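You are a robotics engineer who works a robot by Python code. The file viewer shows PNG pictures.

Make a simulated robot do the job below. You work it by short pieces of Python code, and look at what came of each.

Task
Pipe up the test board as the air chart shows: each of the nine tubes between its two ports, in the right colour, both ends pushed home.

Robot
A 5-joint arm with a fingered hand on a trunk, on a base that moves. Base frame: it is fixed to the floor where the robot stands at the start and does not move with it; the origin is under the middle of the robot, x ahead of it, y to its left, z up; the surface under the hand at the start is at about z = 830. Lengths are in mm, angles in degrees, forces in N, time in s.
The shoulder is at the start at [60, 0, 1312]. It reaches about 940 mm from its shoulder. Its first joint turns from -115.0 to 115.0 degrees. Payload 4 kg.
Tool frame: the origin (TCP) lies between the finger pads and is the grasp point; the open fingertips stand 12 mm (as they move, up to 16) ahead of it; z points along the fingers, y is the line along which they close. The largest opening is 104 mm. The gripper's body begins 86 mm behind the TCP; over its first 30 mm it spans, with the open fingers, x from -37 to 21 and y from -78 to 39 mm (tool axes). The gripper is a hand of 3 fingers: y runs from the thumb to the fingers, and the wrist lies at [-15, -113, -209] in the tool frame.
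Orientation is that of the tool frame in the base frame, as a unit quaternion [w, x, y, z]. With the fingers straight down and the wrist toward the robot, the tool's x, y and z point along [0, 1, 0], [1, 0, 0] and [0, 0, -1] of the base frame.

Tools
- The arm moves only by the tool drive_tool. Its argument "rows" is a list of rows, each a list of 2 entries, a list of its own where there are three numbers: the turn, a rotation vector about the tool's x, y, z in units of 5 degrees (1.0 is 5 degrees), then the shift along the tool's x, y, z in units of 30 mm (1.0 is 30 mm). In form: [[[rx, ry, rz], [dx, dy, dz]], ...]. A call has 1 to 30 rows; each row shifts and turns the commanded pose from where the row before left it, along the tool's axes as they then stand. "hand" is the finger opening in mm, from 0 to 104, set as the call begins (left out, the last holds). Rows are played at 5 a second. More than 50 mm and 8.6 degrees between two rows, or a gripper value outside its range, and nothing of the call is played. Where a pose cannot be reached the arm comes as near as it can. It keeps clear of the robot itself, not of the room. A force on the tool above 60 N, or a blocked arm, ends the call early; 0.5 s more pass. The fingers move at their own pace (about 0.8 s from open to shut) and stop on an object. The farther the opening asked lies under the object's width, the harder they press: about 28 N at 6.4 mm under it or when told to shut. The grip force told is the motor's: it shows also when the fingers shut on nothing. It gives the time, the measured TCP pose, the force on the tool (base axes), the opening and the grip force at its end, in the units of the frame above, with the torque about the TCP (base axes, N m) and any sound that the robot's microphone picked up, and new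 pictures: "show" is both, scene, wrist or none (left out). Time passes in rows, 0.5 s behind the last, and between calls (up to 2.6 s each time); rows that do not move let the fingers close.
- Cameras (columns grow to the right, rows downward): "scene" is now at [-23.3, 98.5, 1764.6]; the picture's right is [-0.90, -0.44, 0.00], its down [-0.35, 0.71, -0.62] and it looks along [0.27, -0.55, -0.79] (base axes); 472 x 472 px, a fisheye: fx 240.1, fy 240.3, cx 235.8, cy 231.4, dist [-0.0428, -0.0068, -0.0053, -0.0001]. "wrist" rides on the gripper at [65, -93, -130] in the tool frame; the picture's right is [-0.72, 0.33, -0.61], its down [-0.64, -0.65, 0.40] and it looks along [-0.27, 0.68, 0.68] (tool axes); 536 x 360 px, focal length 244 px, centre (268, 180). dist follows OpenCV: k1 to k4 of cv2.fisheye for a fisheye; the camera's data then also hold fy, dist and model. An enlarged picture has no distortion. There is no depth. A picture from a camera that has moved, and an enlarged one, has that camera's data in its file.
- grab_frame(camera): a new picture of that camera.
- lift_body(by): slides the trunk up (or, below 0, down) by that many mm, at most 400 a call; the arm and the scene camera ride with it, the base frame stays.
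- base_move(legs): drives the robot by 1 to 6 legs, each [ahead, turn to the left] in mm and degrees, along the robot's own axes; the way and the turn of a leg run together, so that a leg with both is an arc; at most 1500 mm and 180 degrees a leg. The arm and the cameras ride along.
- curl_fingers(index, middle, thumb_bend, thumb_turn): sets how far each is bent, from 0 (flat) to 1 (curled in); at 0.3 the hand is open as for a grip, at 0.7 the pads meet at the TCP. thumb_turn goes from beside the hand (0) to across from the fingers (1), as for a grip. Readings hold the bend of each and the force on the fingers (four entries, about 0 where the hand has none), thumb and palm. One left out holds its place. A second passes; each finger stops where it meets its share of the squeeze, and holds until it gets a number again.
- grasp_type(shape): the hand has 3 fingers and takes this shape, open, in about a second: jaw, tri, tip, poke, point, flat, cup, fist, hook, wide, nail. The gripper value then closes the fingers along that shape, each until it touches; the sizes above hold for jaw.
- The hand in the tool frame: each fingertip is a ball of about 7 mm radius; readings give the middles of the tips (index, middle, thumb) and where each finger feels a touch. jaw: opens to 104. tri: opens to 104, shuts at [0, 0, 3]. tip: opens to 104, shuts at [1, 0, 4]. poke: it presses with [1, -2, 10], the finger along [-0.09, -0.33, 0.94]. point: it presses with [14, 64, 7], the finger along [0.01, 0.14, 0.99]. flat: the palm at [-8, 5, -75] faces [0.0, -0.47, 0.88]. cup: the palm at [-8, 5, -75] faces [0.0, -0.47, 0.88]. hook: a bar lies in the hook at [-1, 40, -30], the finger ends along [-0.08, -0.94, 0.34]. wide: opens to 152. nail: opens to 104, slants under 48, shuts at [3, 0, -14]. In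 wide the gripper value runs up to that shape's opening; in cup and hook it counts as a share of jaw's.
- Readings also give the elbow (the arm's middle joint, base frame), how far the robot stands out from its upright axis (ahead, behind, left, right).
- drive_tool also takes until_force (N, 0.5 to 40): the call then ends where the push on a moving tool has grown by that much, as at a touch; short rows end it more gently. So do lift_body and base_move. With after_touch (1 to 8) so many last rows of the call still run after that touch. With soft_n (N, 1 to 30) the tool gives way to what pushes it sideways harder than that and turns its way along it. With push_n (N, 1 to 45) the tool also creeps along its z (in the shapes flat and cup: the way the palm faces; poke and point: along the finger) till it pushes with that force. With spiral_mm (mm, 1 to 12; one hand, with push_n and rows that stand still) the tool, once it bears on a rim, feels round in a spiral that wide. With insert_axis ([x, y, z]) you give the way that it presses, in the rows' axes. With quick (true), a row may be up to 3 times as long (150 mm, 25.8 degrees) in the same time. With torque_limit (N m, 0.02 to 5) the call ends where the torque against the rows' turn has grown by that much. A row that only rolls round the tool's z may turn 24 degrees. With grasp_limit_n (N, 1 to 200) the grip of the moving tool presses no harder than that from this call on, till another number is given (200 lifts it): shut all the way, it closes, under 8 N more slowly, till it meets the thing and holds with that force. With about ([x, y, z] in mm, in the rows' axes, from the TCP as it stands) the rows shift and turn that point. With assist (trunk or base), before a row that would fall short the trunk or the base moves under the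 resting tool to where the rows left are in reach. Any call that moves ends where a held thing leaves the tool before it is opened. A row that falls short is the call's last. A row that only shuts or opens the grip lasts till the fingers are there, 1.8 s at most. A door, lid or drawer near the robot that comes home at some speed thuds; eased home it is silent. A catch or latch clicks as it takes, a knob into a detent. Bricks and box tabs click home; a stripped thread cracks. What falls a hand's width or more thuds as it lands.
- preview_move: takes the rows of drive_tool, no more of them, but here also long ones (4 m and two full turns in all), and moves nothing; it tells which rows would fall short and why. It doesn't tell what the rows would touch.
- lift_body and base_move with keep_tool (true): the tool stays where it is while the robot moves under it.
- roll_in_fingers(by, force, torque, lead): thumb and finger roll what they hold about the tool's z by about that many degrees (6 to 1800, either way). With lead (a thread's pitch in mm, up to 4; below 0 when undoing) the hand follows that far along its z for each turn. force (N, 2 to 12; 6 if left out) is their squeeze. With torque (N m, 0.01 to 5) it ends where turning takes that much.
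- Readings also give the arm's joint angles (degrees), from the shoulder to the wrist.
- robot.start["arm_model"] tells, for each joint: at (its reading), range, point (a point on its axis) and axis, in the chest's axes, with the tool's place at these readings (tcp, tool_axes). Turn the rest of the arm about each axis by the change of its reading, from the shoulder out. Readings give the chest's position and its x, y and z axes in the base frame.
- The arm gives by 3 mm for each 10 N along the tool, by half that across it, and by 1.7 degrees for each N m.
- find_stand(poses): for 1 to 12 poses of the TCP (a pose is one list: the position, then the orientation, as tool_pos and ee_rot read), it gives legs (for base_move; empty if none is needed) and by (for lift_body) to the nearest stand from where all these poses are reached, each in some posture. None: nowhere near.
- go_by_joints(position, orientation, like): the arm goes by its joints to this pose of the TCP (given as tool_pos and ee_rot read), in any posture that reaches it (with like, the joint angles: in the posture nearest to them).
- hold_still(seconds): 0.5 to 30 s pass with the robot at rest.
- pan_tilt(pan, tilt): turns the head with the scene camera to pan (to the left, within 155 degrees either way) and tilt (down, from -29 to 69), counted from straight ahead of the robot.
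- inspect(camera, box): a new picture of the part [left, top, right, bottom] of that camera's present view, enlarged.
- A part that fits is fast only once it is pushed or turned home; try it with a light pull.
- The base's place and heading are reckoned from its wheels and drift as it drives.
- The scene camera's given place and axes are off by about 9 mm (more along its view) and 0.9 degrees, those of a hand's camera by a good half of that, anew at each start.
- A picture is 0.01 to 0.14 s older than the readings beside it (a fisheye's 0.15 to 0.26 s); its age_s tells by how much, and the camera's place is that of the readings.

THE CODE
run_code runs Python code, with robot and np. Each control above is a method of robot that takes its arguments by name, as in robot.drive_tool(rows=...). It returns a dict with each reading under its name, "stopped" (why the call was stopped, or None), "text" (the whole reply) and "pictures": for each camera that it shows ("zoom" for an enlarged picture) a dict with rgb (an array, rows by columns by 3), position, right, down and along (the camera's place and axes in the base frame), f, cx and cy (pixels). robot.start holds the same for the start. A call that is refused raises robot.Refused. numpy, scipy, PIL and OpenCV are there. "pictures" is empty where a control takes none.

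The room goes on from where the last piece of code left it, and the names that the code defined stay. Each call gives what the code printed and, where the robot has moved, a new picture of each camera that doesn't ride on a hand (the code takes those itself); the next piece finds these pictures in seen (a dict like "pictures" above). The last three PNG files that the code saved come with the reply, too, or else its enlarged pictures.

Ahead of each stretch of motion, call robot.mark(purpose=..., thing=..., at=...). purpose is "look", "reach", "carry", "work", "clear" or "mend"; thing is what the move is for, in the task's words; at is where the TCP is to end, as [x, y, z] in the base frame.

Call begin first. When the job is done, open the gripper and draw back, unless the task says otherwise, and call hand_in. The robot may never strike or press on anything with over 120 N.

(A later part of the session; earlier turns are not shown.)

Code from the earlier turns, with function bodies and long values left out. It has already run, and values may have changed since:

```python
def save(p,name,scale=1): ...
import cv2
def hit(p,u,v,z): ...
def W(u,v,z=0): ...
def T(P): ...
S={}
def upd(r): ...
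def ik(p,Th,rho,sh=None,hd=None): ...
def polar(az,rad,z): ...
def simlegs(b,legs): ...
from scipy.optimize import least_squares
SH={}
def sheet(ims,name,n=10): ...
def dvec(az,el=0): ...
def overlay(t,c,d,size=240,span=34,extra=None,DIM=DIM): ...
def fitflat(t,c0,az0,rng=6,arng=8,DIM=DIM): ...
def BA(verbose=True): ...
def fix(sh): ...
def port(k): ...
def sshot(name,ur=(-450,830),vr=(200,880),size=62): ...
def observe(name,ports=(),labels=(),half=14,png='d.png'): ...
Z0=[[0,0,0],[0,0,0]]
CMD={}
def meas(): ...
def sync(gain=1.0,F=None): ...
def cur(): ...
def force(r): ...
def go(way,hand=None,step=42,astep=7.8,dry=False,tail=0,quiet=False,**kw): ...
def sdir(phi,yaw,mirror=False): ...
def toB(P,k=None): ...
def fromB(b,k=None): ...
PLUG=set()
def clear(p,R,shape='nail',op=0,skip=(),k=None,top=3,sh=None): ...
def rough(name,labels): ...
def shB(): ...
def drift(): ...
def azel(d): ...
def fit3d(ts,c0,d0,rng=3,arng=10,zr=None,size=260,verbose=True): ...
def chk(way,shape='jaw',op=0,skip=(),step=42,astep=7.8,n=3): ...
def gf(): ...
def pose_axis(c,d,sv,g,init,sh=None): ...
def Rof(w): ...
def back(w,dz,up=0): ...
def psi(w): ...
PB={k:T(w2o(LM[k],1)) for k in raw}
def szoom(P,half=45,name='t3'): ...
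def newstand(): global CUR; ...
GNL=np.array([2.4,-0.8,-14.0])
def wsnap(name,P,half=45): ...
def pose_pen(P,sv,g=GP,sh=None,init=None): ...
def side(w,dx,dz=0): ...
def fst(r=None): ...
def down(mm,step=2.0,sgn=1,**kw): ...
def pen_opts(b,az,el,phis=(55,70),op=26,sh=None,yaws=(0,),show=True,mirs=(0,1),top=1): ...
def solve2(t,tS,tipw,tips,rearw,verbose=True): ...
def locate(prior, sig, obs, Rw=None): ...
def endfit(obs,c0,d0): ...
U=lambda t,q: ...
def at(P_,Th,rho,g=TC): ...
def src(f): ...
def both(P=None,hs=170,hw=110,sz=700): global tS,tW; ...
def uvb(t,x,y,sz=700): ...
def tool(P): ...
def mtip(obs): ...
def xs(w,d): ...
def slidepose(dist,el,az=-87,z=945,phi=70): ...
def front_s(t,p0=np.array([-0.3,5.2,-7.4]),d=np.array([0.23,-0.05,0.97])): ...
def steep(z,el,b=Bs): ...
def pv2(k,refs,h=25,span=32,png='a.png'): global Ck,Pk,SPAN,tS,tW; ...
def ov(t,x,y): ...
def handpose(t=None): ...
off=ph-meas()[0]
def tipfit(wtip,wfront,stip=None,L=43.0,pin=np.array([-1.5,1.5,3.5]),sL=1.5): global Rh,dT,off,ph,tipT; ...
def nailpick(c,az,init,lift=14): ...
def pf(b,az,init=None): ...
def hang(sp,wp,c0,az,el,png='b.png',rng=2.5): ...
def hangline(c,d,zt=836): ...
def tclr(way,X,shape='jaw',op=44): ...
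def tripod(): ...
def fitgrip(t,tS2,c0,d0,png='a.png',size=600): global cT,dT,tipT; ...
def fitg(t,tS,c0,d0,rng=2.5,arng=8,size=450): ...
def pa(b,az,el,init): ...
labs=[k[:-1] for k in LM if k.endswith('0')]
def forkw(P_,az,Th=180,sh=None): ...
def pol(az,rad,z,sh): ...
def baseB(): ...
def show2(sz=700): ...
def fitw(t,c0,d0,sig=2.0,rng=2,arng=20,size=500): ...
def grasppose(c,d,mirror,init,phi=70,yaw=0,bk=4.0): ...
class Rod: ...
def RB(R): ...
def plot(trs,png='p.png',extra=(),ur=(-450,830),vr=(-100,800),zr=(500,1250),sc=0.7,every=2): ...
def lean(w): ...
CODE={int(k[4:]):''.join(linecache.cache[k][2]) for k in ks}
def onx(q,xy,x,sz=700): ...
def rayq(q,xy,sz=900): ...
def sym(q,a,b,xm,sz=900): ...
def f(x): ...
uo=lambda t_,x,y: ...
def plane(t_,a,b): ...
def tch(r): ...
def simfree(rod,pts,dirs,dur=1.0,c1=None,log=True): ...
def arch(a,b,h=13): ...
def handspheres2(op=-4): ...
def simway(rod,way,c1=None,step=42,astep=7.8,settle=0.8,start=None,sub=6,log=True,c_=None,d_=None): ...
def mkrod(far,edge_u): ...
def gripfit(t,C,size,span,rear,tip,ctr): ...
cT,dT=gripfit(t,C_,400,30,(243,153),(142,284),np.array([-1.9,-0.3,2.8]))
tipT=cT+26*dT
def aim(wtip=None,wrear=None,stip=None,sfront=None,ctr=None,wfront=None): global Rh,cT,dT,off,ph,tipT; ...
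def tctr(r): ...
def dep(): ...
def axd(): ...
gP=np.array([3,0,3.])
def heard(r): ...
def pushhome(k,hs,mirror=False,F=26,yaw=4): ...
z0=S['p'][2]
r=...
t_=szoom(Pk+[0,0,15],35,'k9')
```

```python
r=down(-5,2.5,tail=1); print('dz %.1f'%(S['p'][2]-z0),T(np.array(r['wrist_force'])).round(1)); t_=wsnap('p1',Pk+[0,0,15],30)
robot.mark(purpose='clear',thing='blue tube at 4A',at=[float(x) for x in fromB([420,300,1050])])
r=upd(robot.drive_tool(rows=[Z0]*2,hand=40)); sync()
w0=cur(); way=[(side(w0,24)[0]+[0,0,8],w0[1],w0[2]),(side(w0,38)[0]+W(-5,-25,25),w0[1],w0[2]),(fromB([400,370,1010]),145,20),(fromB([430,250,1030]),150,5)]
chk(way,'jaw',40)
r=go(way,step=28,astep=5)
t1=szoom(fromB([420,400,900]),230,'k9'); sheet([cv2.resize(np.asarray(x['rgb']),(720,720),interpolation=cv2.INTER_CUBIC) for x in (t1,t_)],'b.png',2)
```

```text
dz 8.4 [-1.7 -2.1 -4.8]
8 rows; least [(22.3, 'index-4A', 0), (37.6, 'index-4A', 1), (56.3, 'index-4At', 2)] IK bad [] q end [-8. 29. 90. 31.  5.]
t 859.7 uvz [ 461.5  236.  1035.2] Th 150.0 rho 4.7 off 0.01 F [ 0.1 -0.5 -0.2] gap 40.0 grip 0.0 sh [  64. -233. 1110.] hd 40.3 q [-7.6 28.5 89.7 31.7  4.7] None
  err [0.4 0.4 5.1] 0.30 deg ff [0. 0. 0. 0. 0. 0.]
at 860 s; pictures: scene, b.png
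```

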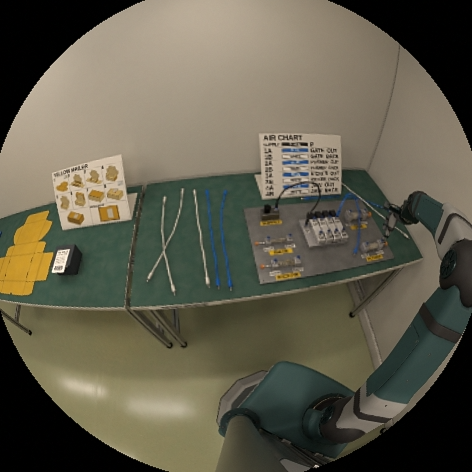

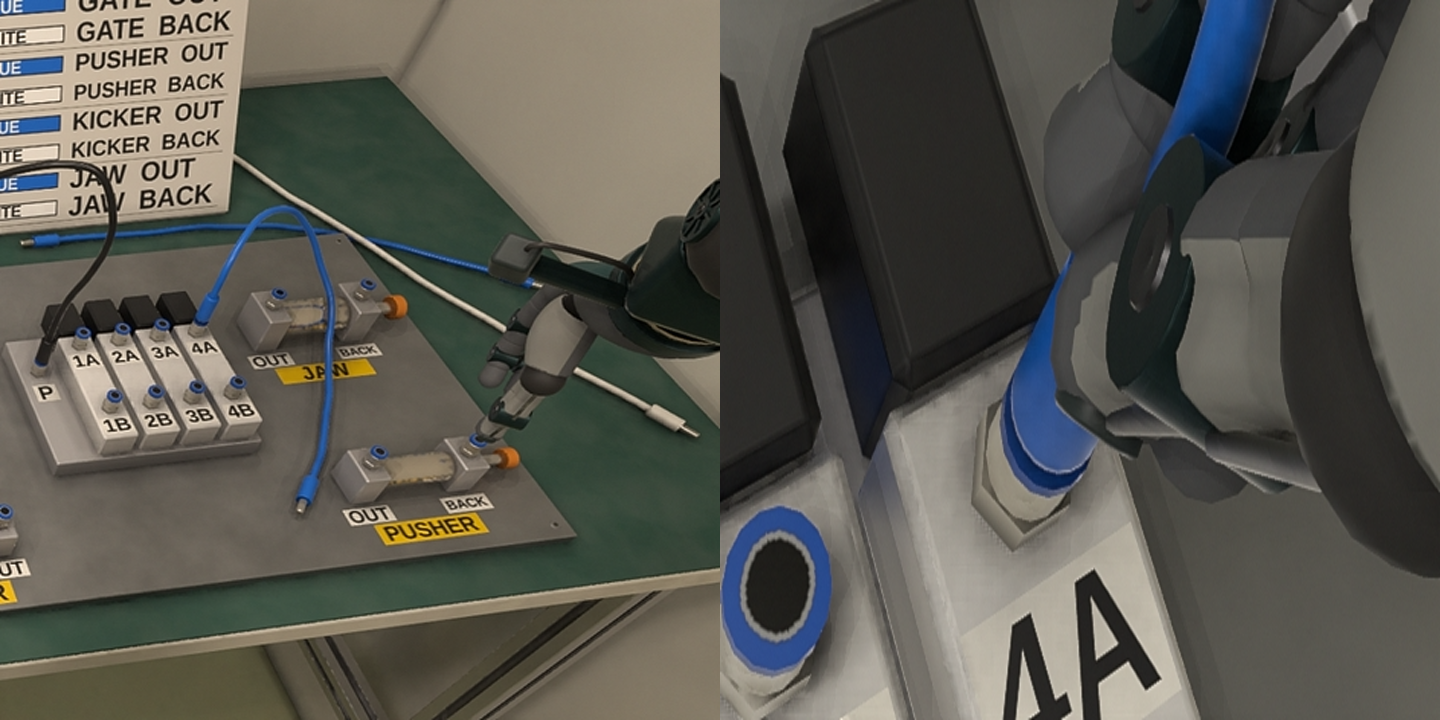

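```python
c0=hit(t1,*uvb(t1,308,490,720),847.4); tS=szoom(c0,50,'k9'); c1,az1,sc=fitflat(tS,c0,-125,rng=8,arng=16); print(toB(c1).round(1),az1,sc,'radial',azel(c1-S['sh'])[0],np.linalg.norm((c1-S['sh'])[:2]))
sheet([overlay(tS,c1,dvec(az1),500,50)],'a.png',1)
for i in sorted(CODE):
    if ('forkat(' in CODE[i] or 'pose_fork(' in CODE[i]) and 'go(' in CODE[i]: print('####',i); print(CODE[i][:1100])
```

```text
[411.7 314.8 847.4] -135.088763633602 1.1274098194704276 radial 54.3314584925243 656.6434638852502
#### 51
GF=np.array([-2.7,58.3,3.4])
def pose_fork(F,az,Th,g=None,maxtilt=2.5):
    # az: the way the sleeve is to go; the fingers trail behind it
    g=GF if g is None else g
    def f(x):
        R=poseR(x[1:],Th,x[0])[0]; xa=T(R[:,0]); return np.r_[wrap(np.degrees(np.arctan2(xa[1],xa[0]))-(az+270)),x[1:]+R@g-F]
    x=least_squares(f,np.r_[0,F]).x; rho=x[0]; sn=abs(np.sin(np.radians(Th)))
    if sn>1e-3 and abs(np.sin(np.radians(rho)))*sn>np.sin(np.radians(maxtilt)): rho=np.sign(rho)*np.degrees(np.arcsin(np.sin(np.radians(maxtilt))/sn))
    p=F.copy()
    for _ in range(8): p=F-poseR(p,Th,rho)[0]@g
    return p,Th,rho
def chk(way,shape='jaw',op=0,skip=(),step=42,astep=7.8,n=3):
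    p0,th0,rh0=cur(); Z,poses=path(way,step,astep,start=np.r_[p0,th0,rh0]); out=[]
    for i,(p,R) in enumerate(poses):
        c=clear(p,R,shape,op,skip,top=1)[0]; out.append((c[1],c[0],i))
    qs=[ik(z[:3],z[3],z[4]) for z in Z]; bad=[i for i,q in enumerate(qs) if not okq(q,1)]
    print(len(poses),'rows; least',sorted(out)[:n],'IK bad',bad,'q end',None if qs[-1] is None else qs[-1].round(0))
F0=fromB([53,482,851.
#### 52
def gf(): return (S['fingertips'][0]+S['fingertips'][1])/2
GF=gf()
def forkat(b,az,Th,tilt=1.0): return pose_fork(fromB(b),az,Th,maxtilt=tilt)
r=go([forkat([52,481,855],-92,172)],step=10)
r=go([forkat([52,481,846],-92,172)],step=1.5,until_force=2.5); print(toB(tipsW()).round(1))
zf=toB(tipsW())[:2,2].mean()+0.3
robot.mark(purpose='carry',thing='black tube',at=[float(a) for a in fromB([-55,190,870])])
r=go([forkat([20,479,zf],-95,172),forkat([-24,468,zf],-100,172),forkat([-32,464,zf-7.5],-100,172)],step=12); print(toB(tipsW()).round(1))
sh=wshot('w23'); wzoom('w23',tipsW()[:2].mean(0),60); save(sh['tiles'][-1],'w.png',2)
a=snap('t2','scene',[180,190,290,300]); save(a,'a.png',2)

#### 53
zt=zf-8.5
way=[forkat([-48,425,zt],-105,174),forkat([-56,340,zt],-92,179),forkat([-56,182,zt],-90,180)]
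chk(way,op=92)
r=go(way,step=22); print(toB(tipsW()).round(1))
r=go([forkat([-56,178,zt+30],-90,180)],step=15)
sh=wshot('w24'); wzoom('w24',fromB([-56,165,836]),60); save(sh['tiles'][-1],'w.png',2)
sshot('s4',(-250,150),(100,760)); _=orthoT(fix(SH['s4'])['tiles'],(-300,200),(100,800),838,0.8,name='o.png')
at 860 s; pictures: a.png
```

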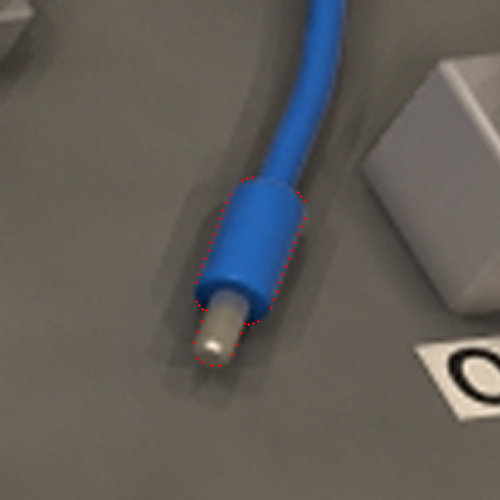

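```python
GF=np.array([-2.5,58.6,3.4])
F0=c1-dvec(az1)*21; F0[2]=849.5; wK=at(F0,154,0,GF); print(toB(F0).round(1),ik(*wK).round(),azel(Rof(wK)[:,1]))
robot.mark(purpose='reach',thing='blue tube, free end',at=[float(x) for x in wK[0]])
r=go([(wK[0]+[0,0,32],wK[1],wK[2])],hand=104,step=35)
tW=wsnap('f1',c1,60); c2,az2,sc=fitflat(tW,c1,az1,rng=5,arng=8); print(T(c2-c1).round(1),az2,sc,S['fingertips'])
p,R=meas(); tp=[p+R@x for x in S['fingertips'][:2]]
sheet([overlay(tW,c2,dvec(az2),700,60,extra=[(np.r_[x[:2],849.5],6.5) for x in tp])],'a.png',1)
```

```text
[425.8 330.5 849.5] [-13.  47.  89.  19.   0.] (np.float64(52.9765724346713), np.float64(-11.00041772788598))
t 861.3 uvz [427.  273.4 898. ] Th 154.1 rho -0.0 off 0.00 F [0.  0.5 0. ] gap 97.1 grip 0.1 sh [  63. -233. 1110.] hd 40.3 q [-12.6  43.2  88.3  22.7  -0.1] None
  err [1.1 0.8 1.7] 0.17 deg ff [0.  0.1 0.  0.1 0.  0. ] 
[0.6 0.8 0. ] -135.174207114272 1.2021245303212569 [[  6.7  55.6   2.8]
 [-11.5  59.5   3.8]
 [  0.8 -59.5   1.5]]
at 862 s; pictures: scene, a.png
```

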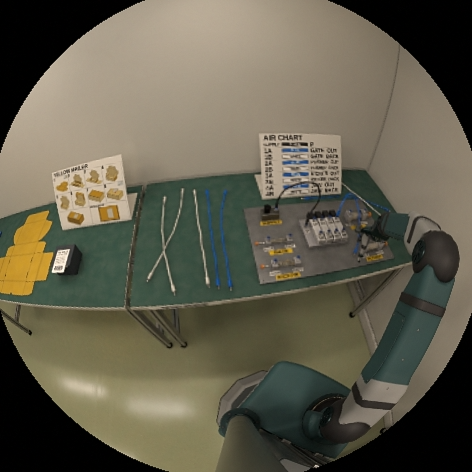

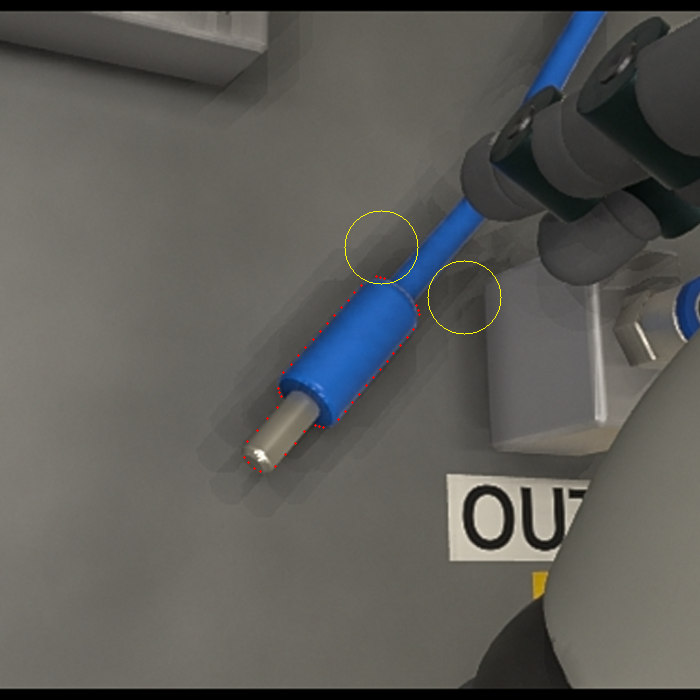

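```python
GF=gf(); F0=c2-dvec(az2)*20; F0[2]=848.5; wK=at(F0,154,0,GF)
r=go([(wK[0]+[0,0,7],wK[1],wK[2])],step=20,quiet=True); r=go([wK],step=3,until_force=3)
p,R=meas(); zf=(p+R@GF)[2]; print('fork z',zf,toB(p+R@GF).round(1))
zz=max(zf,848.5)+(1.0 if r['stopped'] else 0)
fk=lambda b,Th=152,rho=0: at(fromB(b),Th,rho,GF)
way=[fk([408,306,zz]),fk([385,255,zz]),fk([376,232,zz-6]),fk([366,205,zz-9],150),fk([351,168,828],148),fk([338,135,803],148),fk([333,122,785],150)]
robot.mark(purpose='carry',thing='blue tube, free end, over the front edge',at=[float(x) for x in way[-1][0]])
r=go(way,step=18,astep=4)
p,R=meas(); both(p+R@GF,hs=110,hw=120,sz=600)
```

```text
t 867.0 uvz [425.8 273.2 865.9] Th 153.6 rho -0.6 off -0.20 F [2.3 0.4 0.4] gap 97.3 grip 0.1 sh [  63. -233. 1110.] hd 40.3 q [-12.7  46.4  88.6  18.6  -0.7] stopped in row 4: the force on the tool changed by as much as was asked; the commanded pose now lies on the row's line, as far along as the tool got
  err [-0.1  0.5  3.2] 0.86 deg ff [0.  2.3 0.  0.1 0.  0. ] [None, [-18.2, 65.3, -12.6], None]
fork z 852.1240572035261 [425.2 331.4 852.1]
t 870.7 uvz [317.6  74.  794.4] Th 150.1 rho 0.9 off -0.04 F [0.1 0.3 0.9] gap 97.1 grip 0.0 sh [  64. -233. 1110.] hd 40.3 q [ -7.9  35.8 137.1 -22.8   0.9] None
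  err [-0.4  1.6 -0.9] 0.74 deg ff [0.1 0.  0.  0.1 0.1 0. ]
at 872 s; pictures: scene, a.png
```

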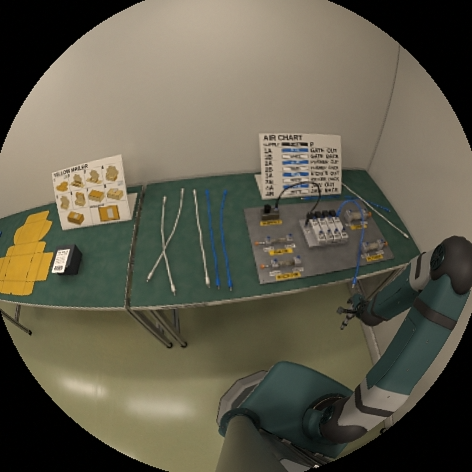

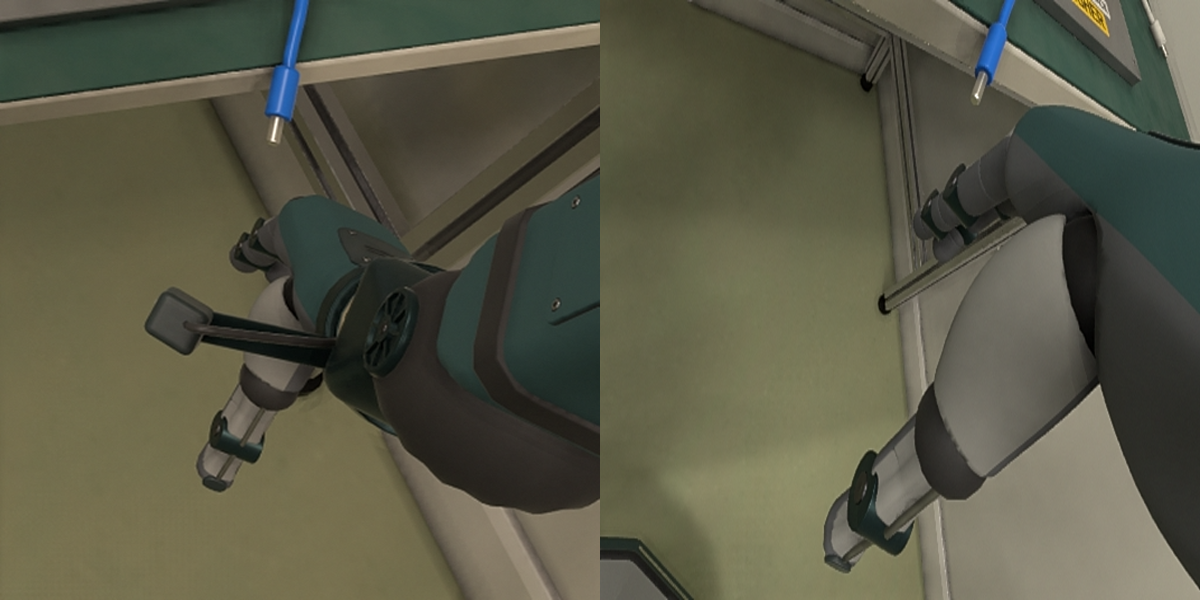

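```python
obs=[(tS,uvb(tS,275,140,600),26,0.7),(tS,uvb(tS,287,69,600),-12.7,0.7),(tW,uvb(tW,377,100,600),26,0.7),(tW,uvb(tW,400,27,600),-12.7,0.7)]
c,d=endfit(obs,fromB([365,190,838]),dvec(-100,0)); cH,dH,ims=fit3d([tS,tW],c,d,rng=1.5,arng=5,size=300)
t1=szoom(fromB([420,370,880]),200,'k11'); sheet([cv2.resize(np.asarray(t1['rgb']),(600,600),interpolation=cv2.INTER_CUBIC),np.vstack([np.hstack(ims)]*2)],'b.png',2)
print(azel(cH-S['sh'])[0],np.linalg.norm((cH-S['sh'])[:2]))
```

```text
B [358.7 193.9 830.6] az,el [-122.  -19.] tip [346.9 172.2 822.3] cost 2.2
B [359.5 194.1 828.7] az,el [-126.6  -10.8] scores [np.float64(1.17), np.float64(1.15)]
52.089600267374465 527.3002214548538
at 875 s; pictures: b.png
```

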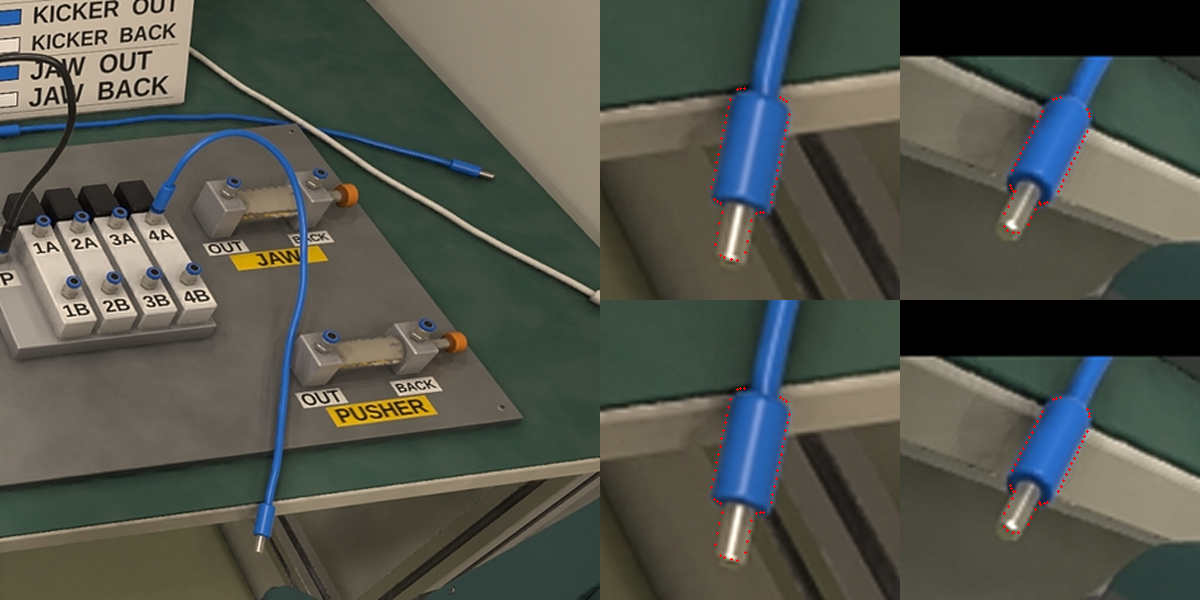

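```python
dH_=dvec(-124,-12); F0=cH-dH_*21; F0[2]=838.5; wK=at(F0,150,0,GF); print(toB(F0).round(1))
robot.mark(purpose='mend',thing='blue tube, free end, over the front edge',at=[float(x) for x in fk([322,112,778])[0]])
r=go([fk([336,128,850],150),(wK[0]+W(-8,-14,32),150,0),(wK[0]+[0,0,8],150,0)],step=28,quiet=True)
r=go([wK],step=3,until_force=3); p,R=meas(); Fe=toB(p+R@GF); print('fork',Fe.round(1))
im1=wsnap('f1',cH,45)
way=[fk([Fe[0]-13,Fe[1]-22,836.5],150),fk([340,152,820],150),fk([327,124,796],150),fk([322,112,778],150)]
r=go(way,step=14,astep=4)
p,R=meas(); both(p+R@GF,hs=110,hw=120,sz=600); save(im1,'b.png')
```

```text
[370.  211.8 838.5]
t 878.8 uvz [362.6 157.7 848.9] Th 150.0 rho 0.1 off -0.07 F [ 0.9 -0.5  1.2] gap 97.1 grip 0.0 sh [  63. -233. 1110.] hd 40.3 q [-1.050e+01  3.300e+01  1.213e+02 -4.400e+00  1.000e-01] None
  err [ 0.9 -0.1  0.4] 0.20 deg ff [0.  0.  0.  0.1 0.  0. ] 
fork [371.1 211.6 839. ]
t 882.5 uvz [305.6  62.7 787.3] Th 149.8 rho -0.2 off -0.09 F [ 0.  -0.1  0. ] gap 97.4 grip 0.1 sh [  63. -233. 1110.] hd 40.3 q [ -8.1  36.5 139.8 -26.6  -0.3] None
  err [-0.9 -0.4 -0.7] 0.40 deg ff [0. 0. 0. 0. 0. 0.]
at 884 s; pictures: scene, a.png, b.png
```

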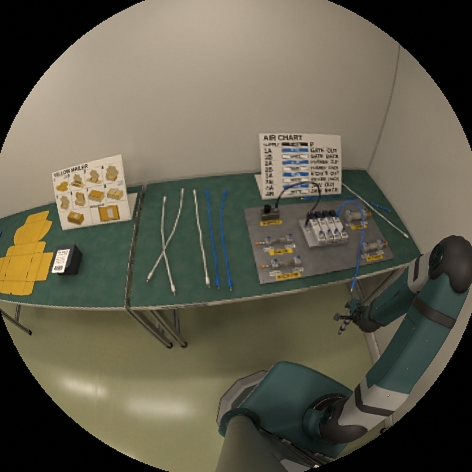

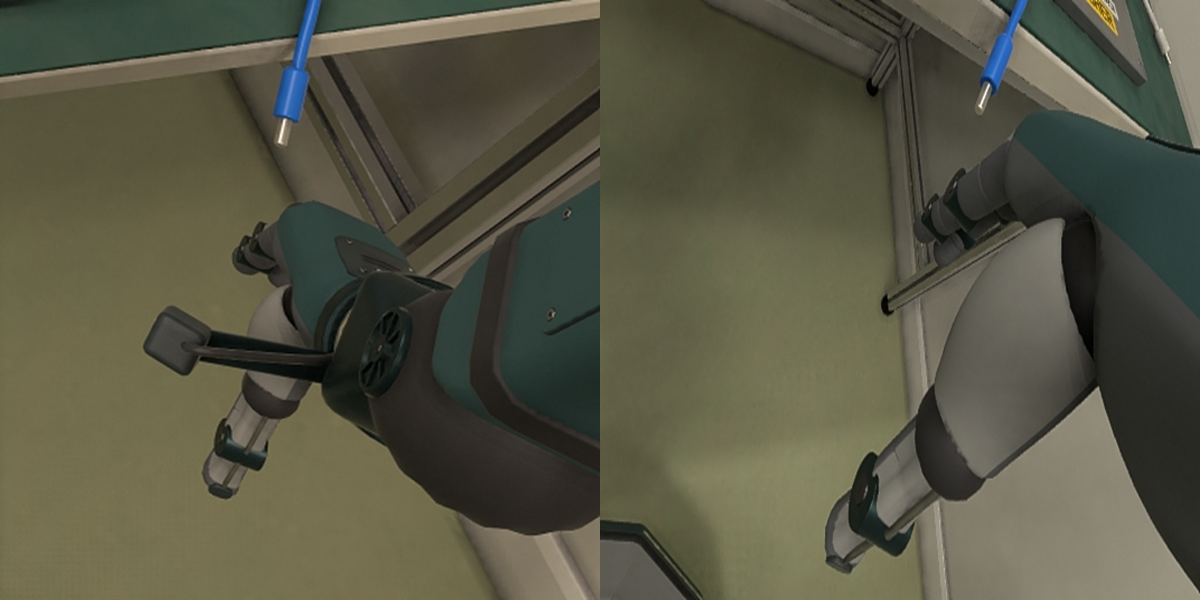

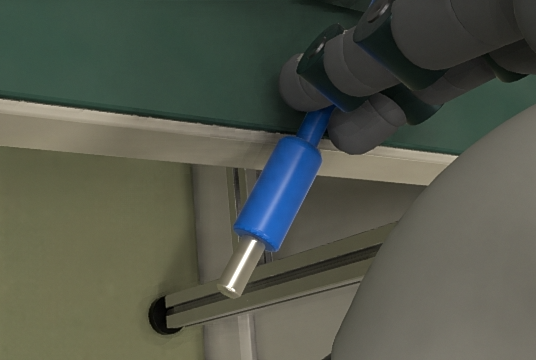

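```python
obs=[(tS,uvb(tS,282,143,600),26,0.7),(tS,uvb(tS,296,69,600),-12.7,0.7),(tW,uvb(tW,380,110,600),26,0.7),(tW,uvb(tW,405,36,600),-12.7,0.7)]
c,d=endfit(obs,fromB([355,183,830]),dvec(-120,-10)); cH,dH,ims=fit3d([tS,tW],c,d,rng=1.5,arng=5,size=300); sheet(ims,'b.png',2)
for sv,ini in (((-1,0,0),(168,90)),((1,0,0),(168,-90))):
    w=pose_axis(cH,dH,np.array(sv,float),GNL,ini); print(np.round(w[1:]),ik(*w).round(),[np.round(azel(Rof(w)[:,i])) for i in range(3)],clear(w[0],Rof(w),'nail',24))
pen_opts([335,120,745],-110,-55,phis=(72,),op=24,show=2);
```

```text
B [350.9 182.1 822.5] az,el [-120.  -25.] tip [340.4 161.  811.4] cost 1.1
B [351.4 181.4 821.8] az,el [-126.6  -15.2] scores [np.float64(1.22), np.float64(1.2)]
[165.  86.] [ -9.  42. 113.  10.  86.] [array([53., 15.]), array([-26., -34.]), array([123., -51.])] [('thumb-table', 10.8), ('thumb-board', 46.9), ('index-pusher', 140.3)]
[165. -88.] [-15.  43. 107.  15. -88.] [array([-127.,  -15.]), array([132., -35.]), array([-17., -51.])] [('index-table', -12.6), ('palm-board', 22.4), ('palm-valves', 124.9)]
phi 72 yaw 0 N Th,rho [ 254. -137.] y [-162.   23.] z [-94. -41.] None [('wrist-table', -62.5)]
phi 72 yaw 0 N Th,rho [174.   8.] y [ 39. -31.] z [-143.  -59.] [ -7.  51. 105.  18.   8.] [('palm-table', 19.5)]
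phi 72 yaw 0 M Th,rho [174. -45.] y [ 93. -33.] z [-78. -57.] [-11.  51. 105.  18. -45.] [('palm-table', -2.2)]
phi 72 yaw 0 M Th,rho [253. 169.] y [-120.   35.] z [-141.  -53.] None [('wrist-board', -43.4)]
at 884 s; pictures: b.png
```

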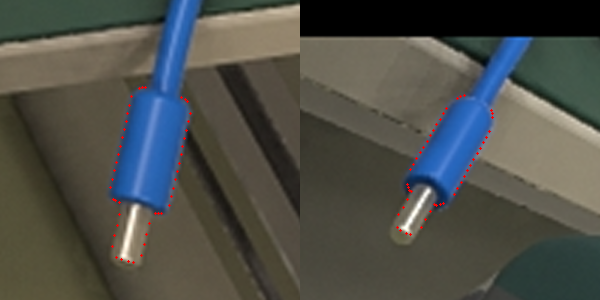

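```python
svN=np.array([-1.,0,0]); dH=dvec(-124,-19)
wN=pose_axis(cH+dH*1,dH,svN,GNL,(165,86))
way=[(fromB([345,75,850]),160,40),back(wN,38)]; chk(way,'nail',30)
robot.mark(purpose='mend',thing='blue tube, free end',at=[float(x) for x in wN[0]])
r=upd(robot.grasp_type(shape='nail'))
r=go(way,hand=30,step=30)
tW=wsnap('k10',cH,45); tS2=szoom(cH,45,'k12'); c,d,ims=fit3d([tS2,tW],cH,dH,rng=2.5,arng=6,size=400); print(T(c-cH).round(1),S['fingertips'])
c2,d2,sc,im=fitw(tW,c,d,sig=1,rng=1.5,arng=4,size=400); print(T(c2-c).round(1),azel(d2),sc); sheet(ims+[im],'a.png',3)
```

```text
13 rows; least [(43.9, 'thumb-table', 12), (57.3, 'thumb-table', 11), (82.3, 'thumb-table', 10)] IK bad [] q end [ -6.  36. 119.   6.  83.]
t 888.6 uvz [386.4 155.1 840. ] Th 160.9 rho 83.5 off -0.06 F [ 0.   0.2 -0.1] gap 29.7 grip 0.0 sh [  64. -233. 1110.] hd 40.3 q [ -5.7  35.7 119.    6.4  83.3] None
  err [ 0.1 -1.2  0.9] 0.38 deg ff [0.  0.1 0.  0.1 0.1 0. ] 
B [351.3 182.  821.6] az,el [-124.4  -21.2] scores [np.float64(0.96), np.float64(1.03)]
[ 0.   0.6 -0.3] [[  2.2  22.6 -12.4]
 [ -8.2  -3.4 -47. ]
 [  1.9 -22.6 -15.1]]
[ 0.7  1.3 -0.3] (np.float64(-127.20156192955058), np.float64(-45.164464534077496)) 1.090724001447975
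at 889 s; pictures: scene, a.png
```

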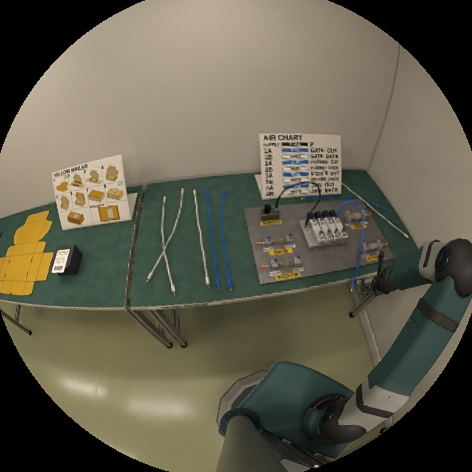

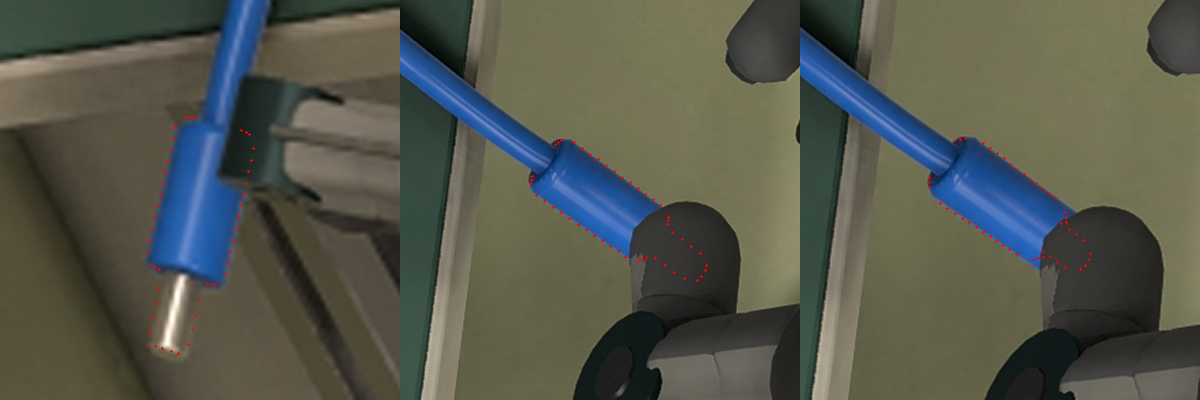

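```python
cH,dH=c,d
wN=pose_axis(cH+dH*0.5,dH,svN,GNL,(165,86))
r=go([wN],step=16,hand=24,quiet=True)
r=upd(robot.drive_tool(rows=[Z0]*4,hand=0,grasp_limit_n=7)); fst(r)
assert S['finger_gap']>3
pn=lambda b,az,el,ini: pose_axis(fromB(b),dvec(az,el),svN,GNL,ini)
way=[pn([338,150,803],-120,-32,(150,80)),pn([335,120,745],-112,-52,(130,70))]
for w in way: print(np.round(w[1:]),ik(*w).round(),clear(w[0],Rof(w),'nail',12,top=1))
r=go(way,step=12,astep=4); fst(r); print(T(force(r)).round(1))
both(S['p']+W(20,100,80),hs=230,hw=120,sz=600)
```

```text
t 891.9 bend [0.75, 0.99, 0.5, 1.0] tips [[4.0, 9.1, -14.1], [-8.6, -3.9, -56.8], [3.2, -12.7, -14.8]] ff [6.0, 0.0, 5.9, 0.1] gap 6.1 grip 7.2 ([[3.5, 3.9, -13.8], None, [3.0, -7.6, -15.3]], None)
[147.  79.] [ -7.  43. 129. -25.  79.] [('thumb-table', 46.4)]
[126.  76.] [ -5.  65. 130. -70.  76.] [('thumb-table', 80.8)]
t 894.5 uvz [358.7 121.6 735.3] Th 125.8 rho 76.3 off -0.12 F [ 0.6 -1.   1.1] gap 6.1 grip 6.9 sh [  63. -233. 1110.] hd 40.3 q [ -5.1  65.2 130.5 -69.9  76.3] None
  err [-0.5  0.4 -0.1] 0.08 deg ff [6.4 0.1 0.  0.  6.3 0. ] [[3.7, 3.7, -13.3], None, [3.3, -7.4, -15.4]]
t 894.5 bend [0.75, 1.0, 0.5, 1.0] tips [[4.0, 9.1, -14.1], [-8.8, -3.0, -58.4], [3.2, -12.7, -14.8]] ff [6.4, 0.1, 6.3, 0.0] gap 6.1 grip 6.9 ([[3.7, 3.7, -13.3], None, [3.3, -7.4, -15.4]], None)
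[0.7 1.  1.1]
at 895 s; pictures: scene, a.png
```

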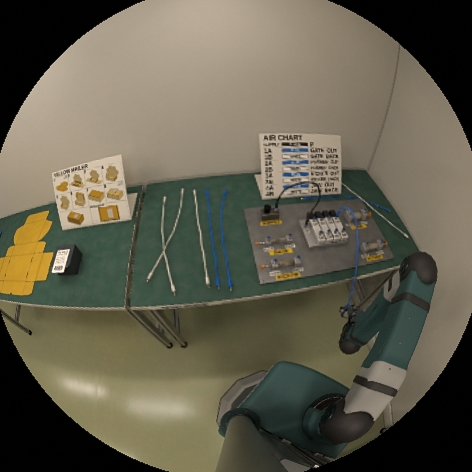

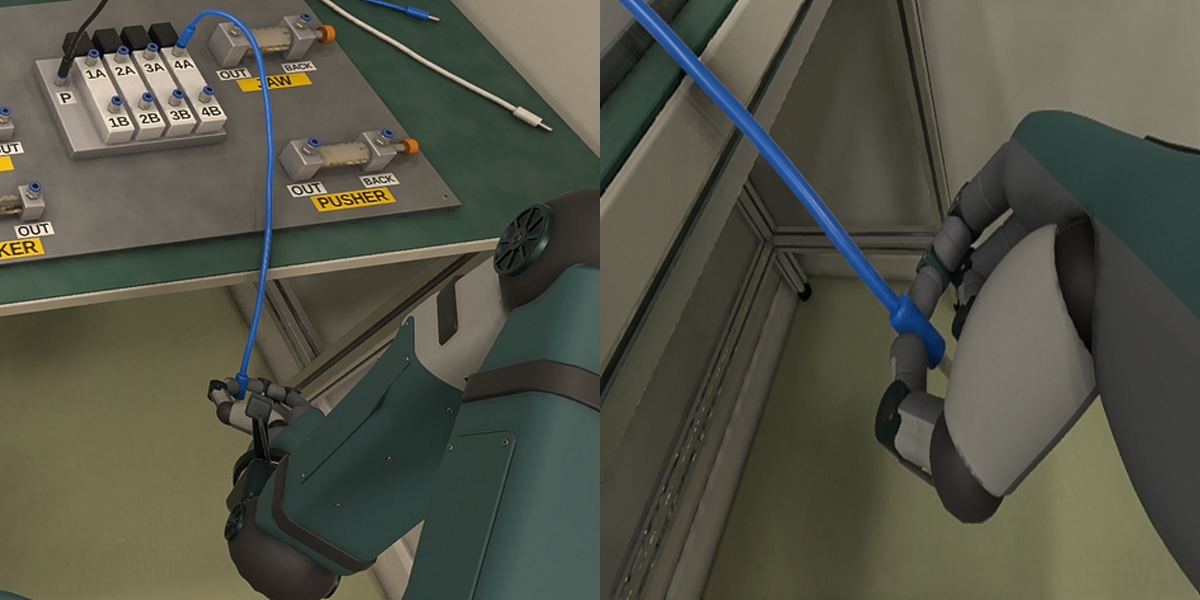

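```python
r=go([pn([340,116,722],-105,-60,cur()[1:])],step=12,astep=4,quiet=True); print(T(force(r)).round(1))
robot.mark(purpose='clear',thing='blue tube, free end',at=[float(x) for x in back(cur(),45)[0]])
r=upd(robot.drive_tool(rows=[Z0]*2,hand=40,grasp_limit_n=200))
w0=cur(); r=go([(back(w0,45)[0]+[0,0,0],w0[1]+8,w0[2]-8)],step=20)
both(fromB([342,120,735]),hs=70,hw=110,sz=700)
```

```text
[-0.3  0.2  1.2]
t 899.2 uvz [363.2  77.9 733.9] Th 124.6 rho 67.5 off -0.08 F [ 0.1 -0.2  0.3] gap 40.6 grip 0.0 sh [  64. -233. 1110.] hd 40.3 q [ -0.6  66.4 134.4 -76.3  67.4] None
  err [-0.2 -0.8 -1. ] 0.20 deg ff [0.1 0.  0.  0.  0.  0.1]
at 899 s; pictures: scene, a.png
```

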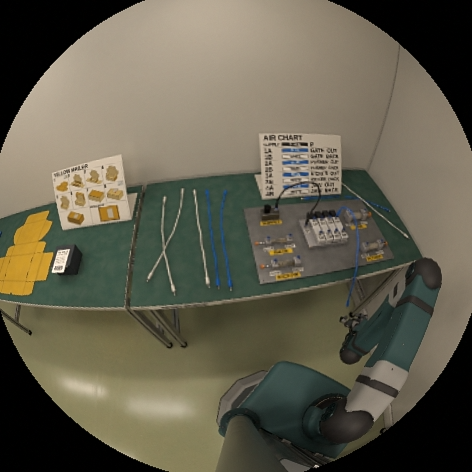

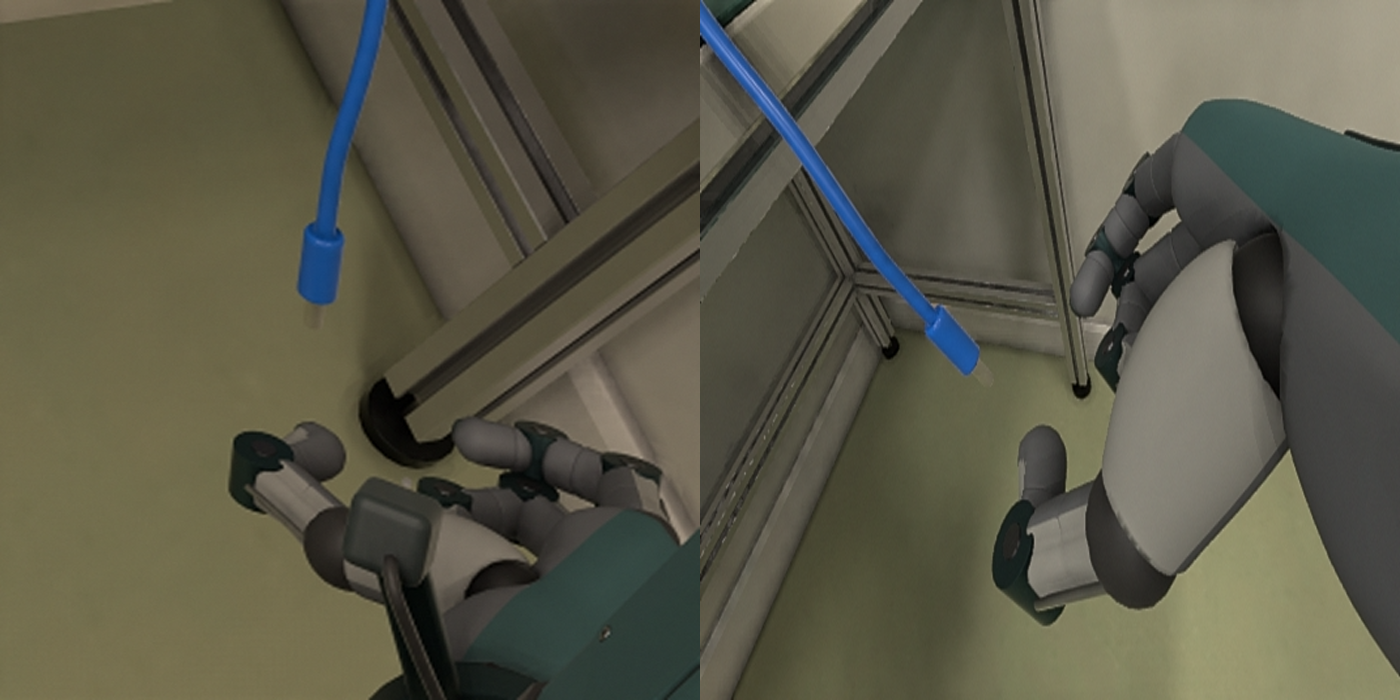

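```python
cH,dH=hang([(313,324),(317,296),(323,234)],[(988,381),(970,364),(936,317)],[342,130,745],-105,-55,rng=1.5)
pen_opts(toB(cH),*azel(dH),phis=(72,),yaws=(0,-10),op=24,show=1);
for sh_ in ([61,-239],[200,-230],[300,-220]):
    s_=fromB([sh_[0],sh_[1],1111])
    for k in ('JO','JB','4B'):
        w=pose_pen(port(k)+[0,0,3],dT,tipT,sh=s_,init=(135,25)); q_=ik(*w,sh=s_); w2=pose_pen(port(k)+[0,0,38],sdir(72,4,False),gP,sh=s_,init=(140,25)); q2=ik(*w2,sh=s_)
        print(sh_,k,np.round(w[1:]),None if q_ is None else q_.round(),None if q2 is None else q2.round())
```

```text
B [352.4 141.1 731.3] az,el [-85. -65.] tip [353.9 130.4 707.7] cost 8.2
B [354.6 143.2 727.8] az,el [-76.8 -66.7] scores [np.float64(0.98), np.float64(1.06)]
phi 72 yaw 0 N Th,rho [157.  -2.] y [ 49. -14.] z [-128.  -76.] [ -8.  52. 112.  -6.  -2.] [('palm-table', 7.3)]
phi 72 yaw 0 M Th,rho [158. -57.] y [ 99. -23.] z [-39. -60.] [-12.  52. 112.  -6. -57.] [('palm-table', -2.8)]
phi 72 yaw -10 N Th,rho [147.  -2.] y [49. -4.] z [-117.  -86.] [ -8.  52. 119. -24.  -2.] [('index-table', 14.4)]
phi 72 yaw -10 M Th,rho [148. -47.] y [ 88. -13.] z [-28. -63.] [-11.  52. 119. -23. -47.] [('middle-table', 8.0)]
[61, -239] JO [127.  26.] [-16.  66.  52.  10.  26.] None
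[61, -239] JB [127.  26.] None None
[61, -239] 4B [127.  26.] [-18.  43.  94. -11.  26.] [-18.  46.  80.  17.  31.]
[200, -230] JO [127.  26.] [-25.  53.  76.  -3.  26.] [-24.  58.  58.  27.  31.]
[200, -230] JB [127.  26.] [-19.  59.  65.   3.  26.] [-19.  67.  42.  35.  31.]
[200, -230] 4B [127.  26.] [-29.  37. 107. -17.  26.] [-28.  37.  96.  10.  31.]
[300, -220] JO [127.  26.] [-32.  48.  87.  -8.  26.] [-31.  51.  72.  20.  31.]
[300, -220] JB [127.  26.] [-26.  51.  80.  -5.  26.] [-25.  55.  64.  24.  31.]
[300, -220] 4B [127.  26.] [-38.  33. 114. -20.  26.] [-37.  34. 102.   7.  31.]
at 899 s; pictures: b.png
```

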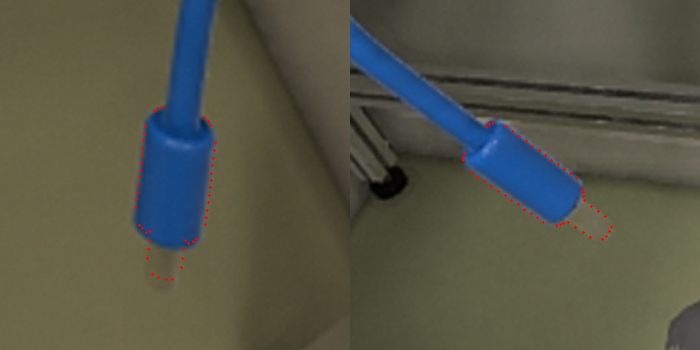

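```python
cHB,dHB=toB(cH),np.array(azel(dH))+[drift(),0]
def drive(tgt,a=40,name=None,purpose='reach',thing='',at_=None,ini=(-35,220,40)):
    b0=baseB(); q_=least_squares(lambda x:(simlegs(b0,[[a,x[0]],[x[1],0],[a,x[2]]])-tgt)*[1,1,3],ini); legs=[[a,round(q_.x[0])],[round(q_.x[1]),0],[a,round(q_.x[2])]]; print(legs)
    r=upd(robot.base_move(legs=legs)); print(r['stopped']); newstand(); return r
def reloc(name,ports=None,labels=None):
    sshot(name,ur=(0,620),vr=(240,620)); rough(name,labs)
    observe(name,ports=[k for k in PB if k not in PLUG] if ports is None else ports,labels=labs if labels is None else labels)
robot.mark(purpose='reach',thing='blue tube, free end',at=[float(x) for x in cH])
r=upd(robot.grasp_type(shape='jaw'))
r=go([(polar(44,400,800),145,40),(polar(46,390,880),160,15)],hand=44)
r=upd(robot.lift_body(by=90)); sync()
r=drive(np.array([310,-215,50.]))
reloc('r10'); print(shB(),baseB()); save(fix(SH['r10'])['base'],'s.png',2)
```

```text
t 902.7 uvz [332.5  46.6 881.1] Th 159.8 rho 14.9 off -0.13 F [-0.3  0.3  0.3] gap 43.6 grip 0.0 sh [  64. -233. 1110.] hd 40.3 q [ -2.2  19.5 135.3   5.   14.8] None
  err [-2.1 -1.6  1. ] 0.31 deg ff [0. 0. 0. 0. 0. 0.] 
[[40, -36], [227, 0], [40, 43]]
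None
rough [ 1.64 -6.31 -0.06] res 0.3
r10 {'1A': [0.1, -0.0], '2A': [0.0, -0.0], '3A': [-0.0, -0.0], '1B': [0.1, 0.0], '2B': [0.1, 0.0], '3B': [0.0, 0.1], '4B': [0.1, 0.1], 'GB': [0.6, -0.1], 'GO': [0.6, 0.1], 'KB': [-0.2, 0.2], 'KO': [-0.2, 0.1], 'JO': [-0.8, 0.0], 'JB': [-0.5, 0.4], 'PO': [0.5, -0.0], 'PB': [0.6, -0.0], 'lS': [-0.1, 0.1], 'lG': [-0.0, 0.2], 'lK': [0.1, -0.2], 'lJ': [0.0, -0.0], 'lP': [0.0, -0.1]}
[ 351.14336829 -170.82226331 1200.80599   ] [ 311.06579772 -214.18153842   49.48411496]
at 910 s; pictures: scene, d.png, s.png
```

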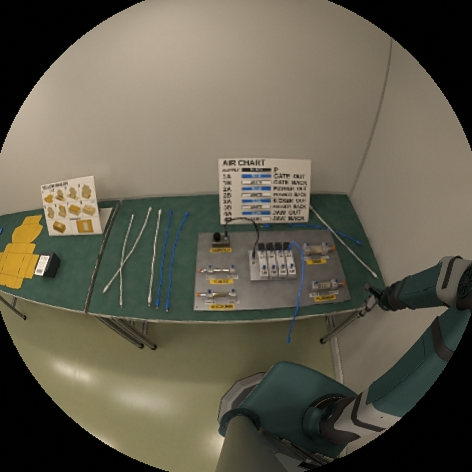

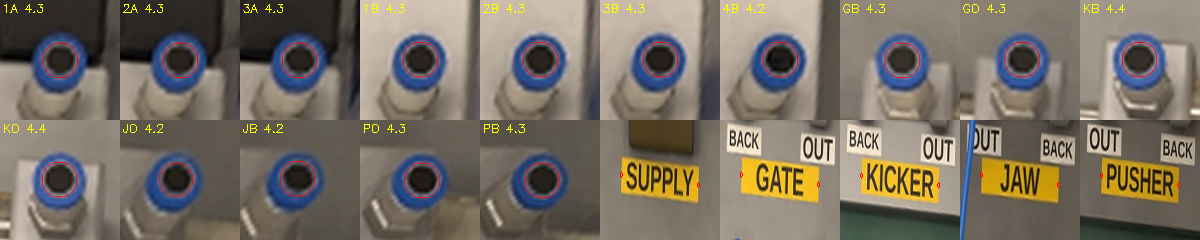

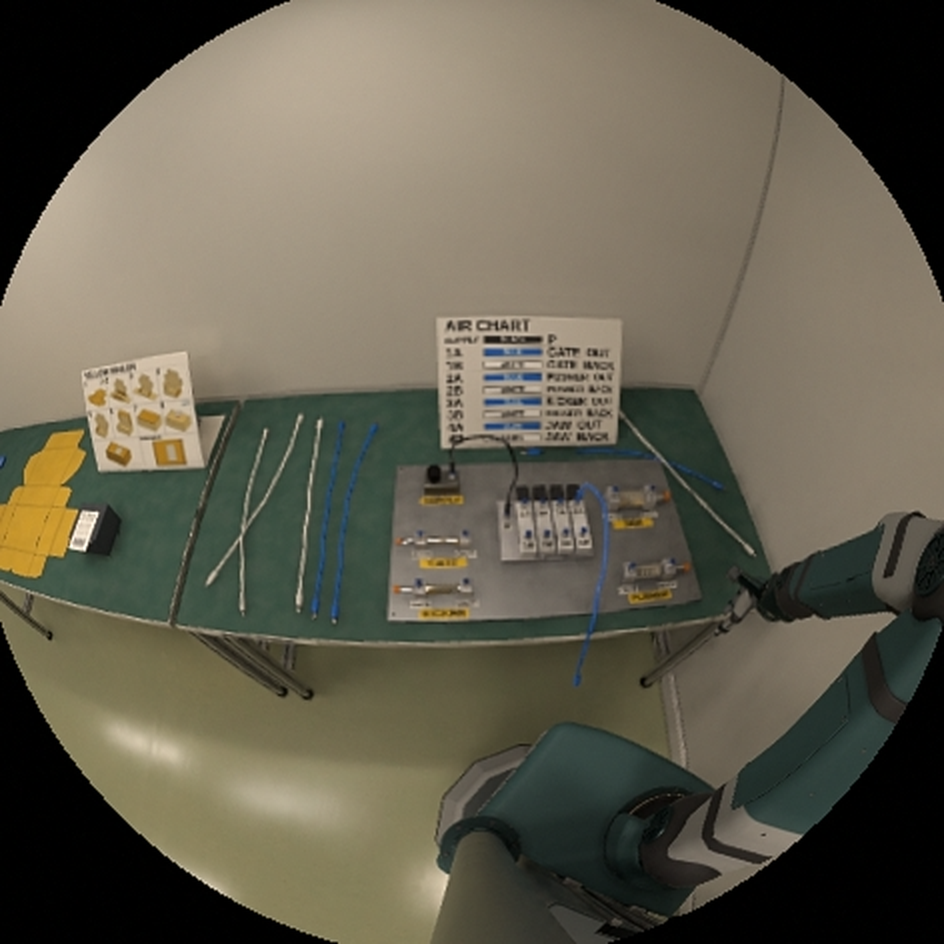

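```python
import io,contextlib
with contextlib.redirect_stdout(io.StringIO()): BA()
print(shB(),drift())
cH=fromB(cHB); dH=dvec(dHB[0]-drift(),dHB[1]); tB=szoom(cH,45,'k12'); c,d,sc,im=fitw(tB,cH,dH,sig=2,rng=4,arng=10); print(T(c-cH).round(1),azel(d),sc); sheet([im],'a.png',1)
pen_opts(toB(c),*azel(dH),phis=(72,),yaws=(0,-10),op=24,show=1);
```

```text
[ 350.56212289 -170.74692048 1200.80599   ] 3.1629797069209307
[-1.2 -1.3 -0.6] (np.float64(-85.20947846856936), np.float64(-64.25907630650369)) 1.0298127237490773
phi 72 yaw 0 N Th,rho [ 243. -145.] y [-117.   18.] z [-53. -53.] [ -46.   89.   68.   86. -145.] [('wrist-table', -57.6)]
phi 72 yaw 0 N Th,rho [162.  16.] y [ 69. -20.] z [-126.  -70.] [-36.  64. 130. -32.  16.] [('palm-table', 0.4)]
phi 72 yaw 0 M Th,rho [162. -37.] y [120. -22.] z [-32. -65.] [-42.  63. 130. -31. -37.] [('palm-table', 6.4)]
phi 72 yaw 0 M Th,rho [242. 162.] y [-78.  23.] z [-117.  -61.] [-40.  86.  73.  84. 162.] [('palm-table', -46.0)]
phi 72 yaw -10 N Th,rho [ 253. -151.] y [-115.   29.] z [-62. -48.] [ -45.   97.   55.  100. -151.] [('wrist-table', -67.2)]
phi 72 yaw -10 N Th,rho [152.  13.] y [ 72. -10.] z [-139.  -78.] [-36.  67. 134. -49.  13.] [('index-table', 9.8)]
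phi 72 yaw -10 M Th,rho [153. -31.] y [113. -13.] z [-19. -71.] [-42.  66. 134. -47. -31.] [('middle-table', 14.3)]
phi 72 yaw -10 M Th,rho [252. 165.] y [-79.  33.] z [-108.  -53.] [-40.  94.  60.  98. 165.] [('wrist-table', -58.8)]
at 910 s; pictures: a.png
```

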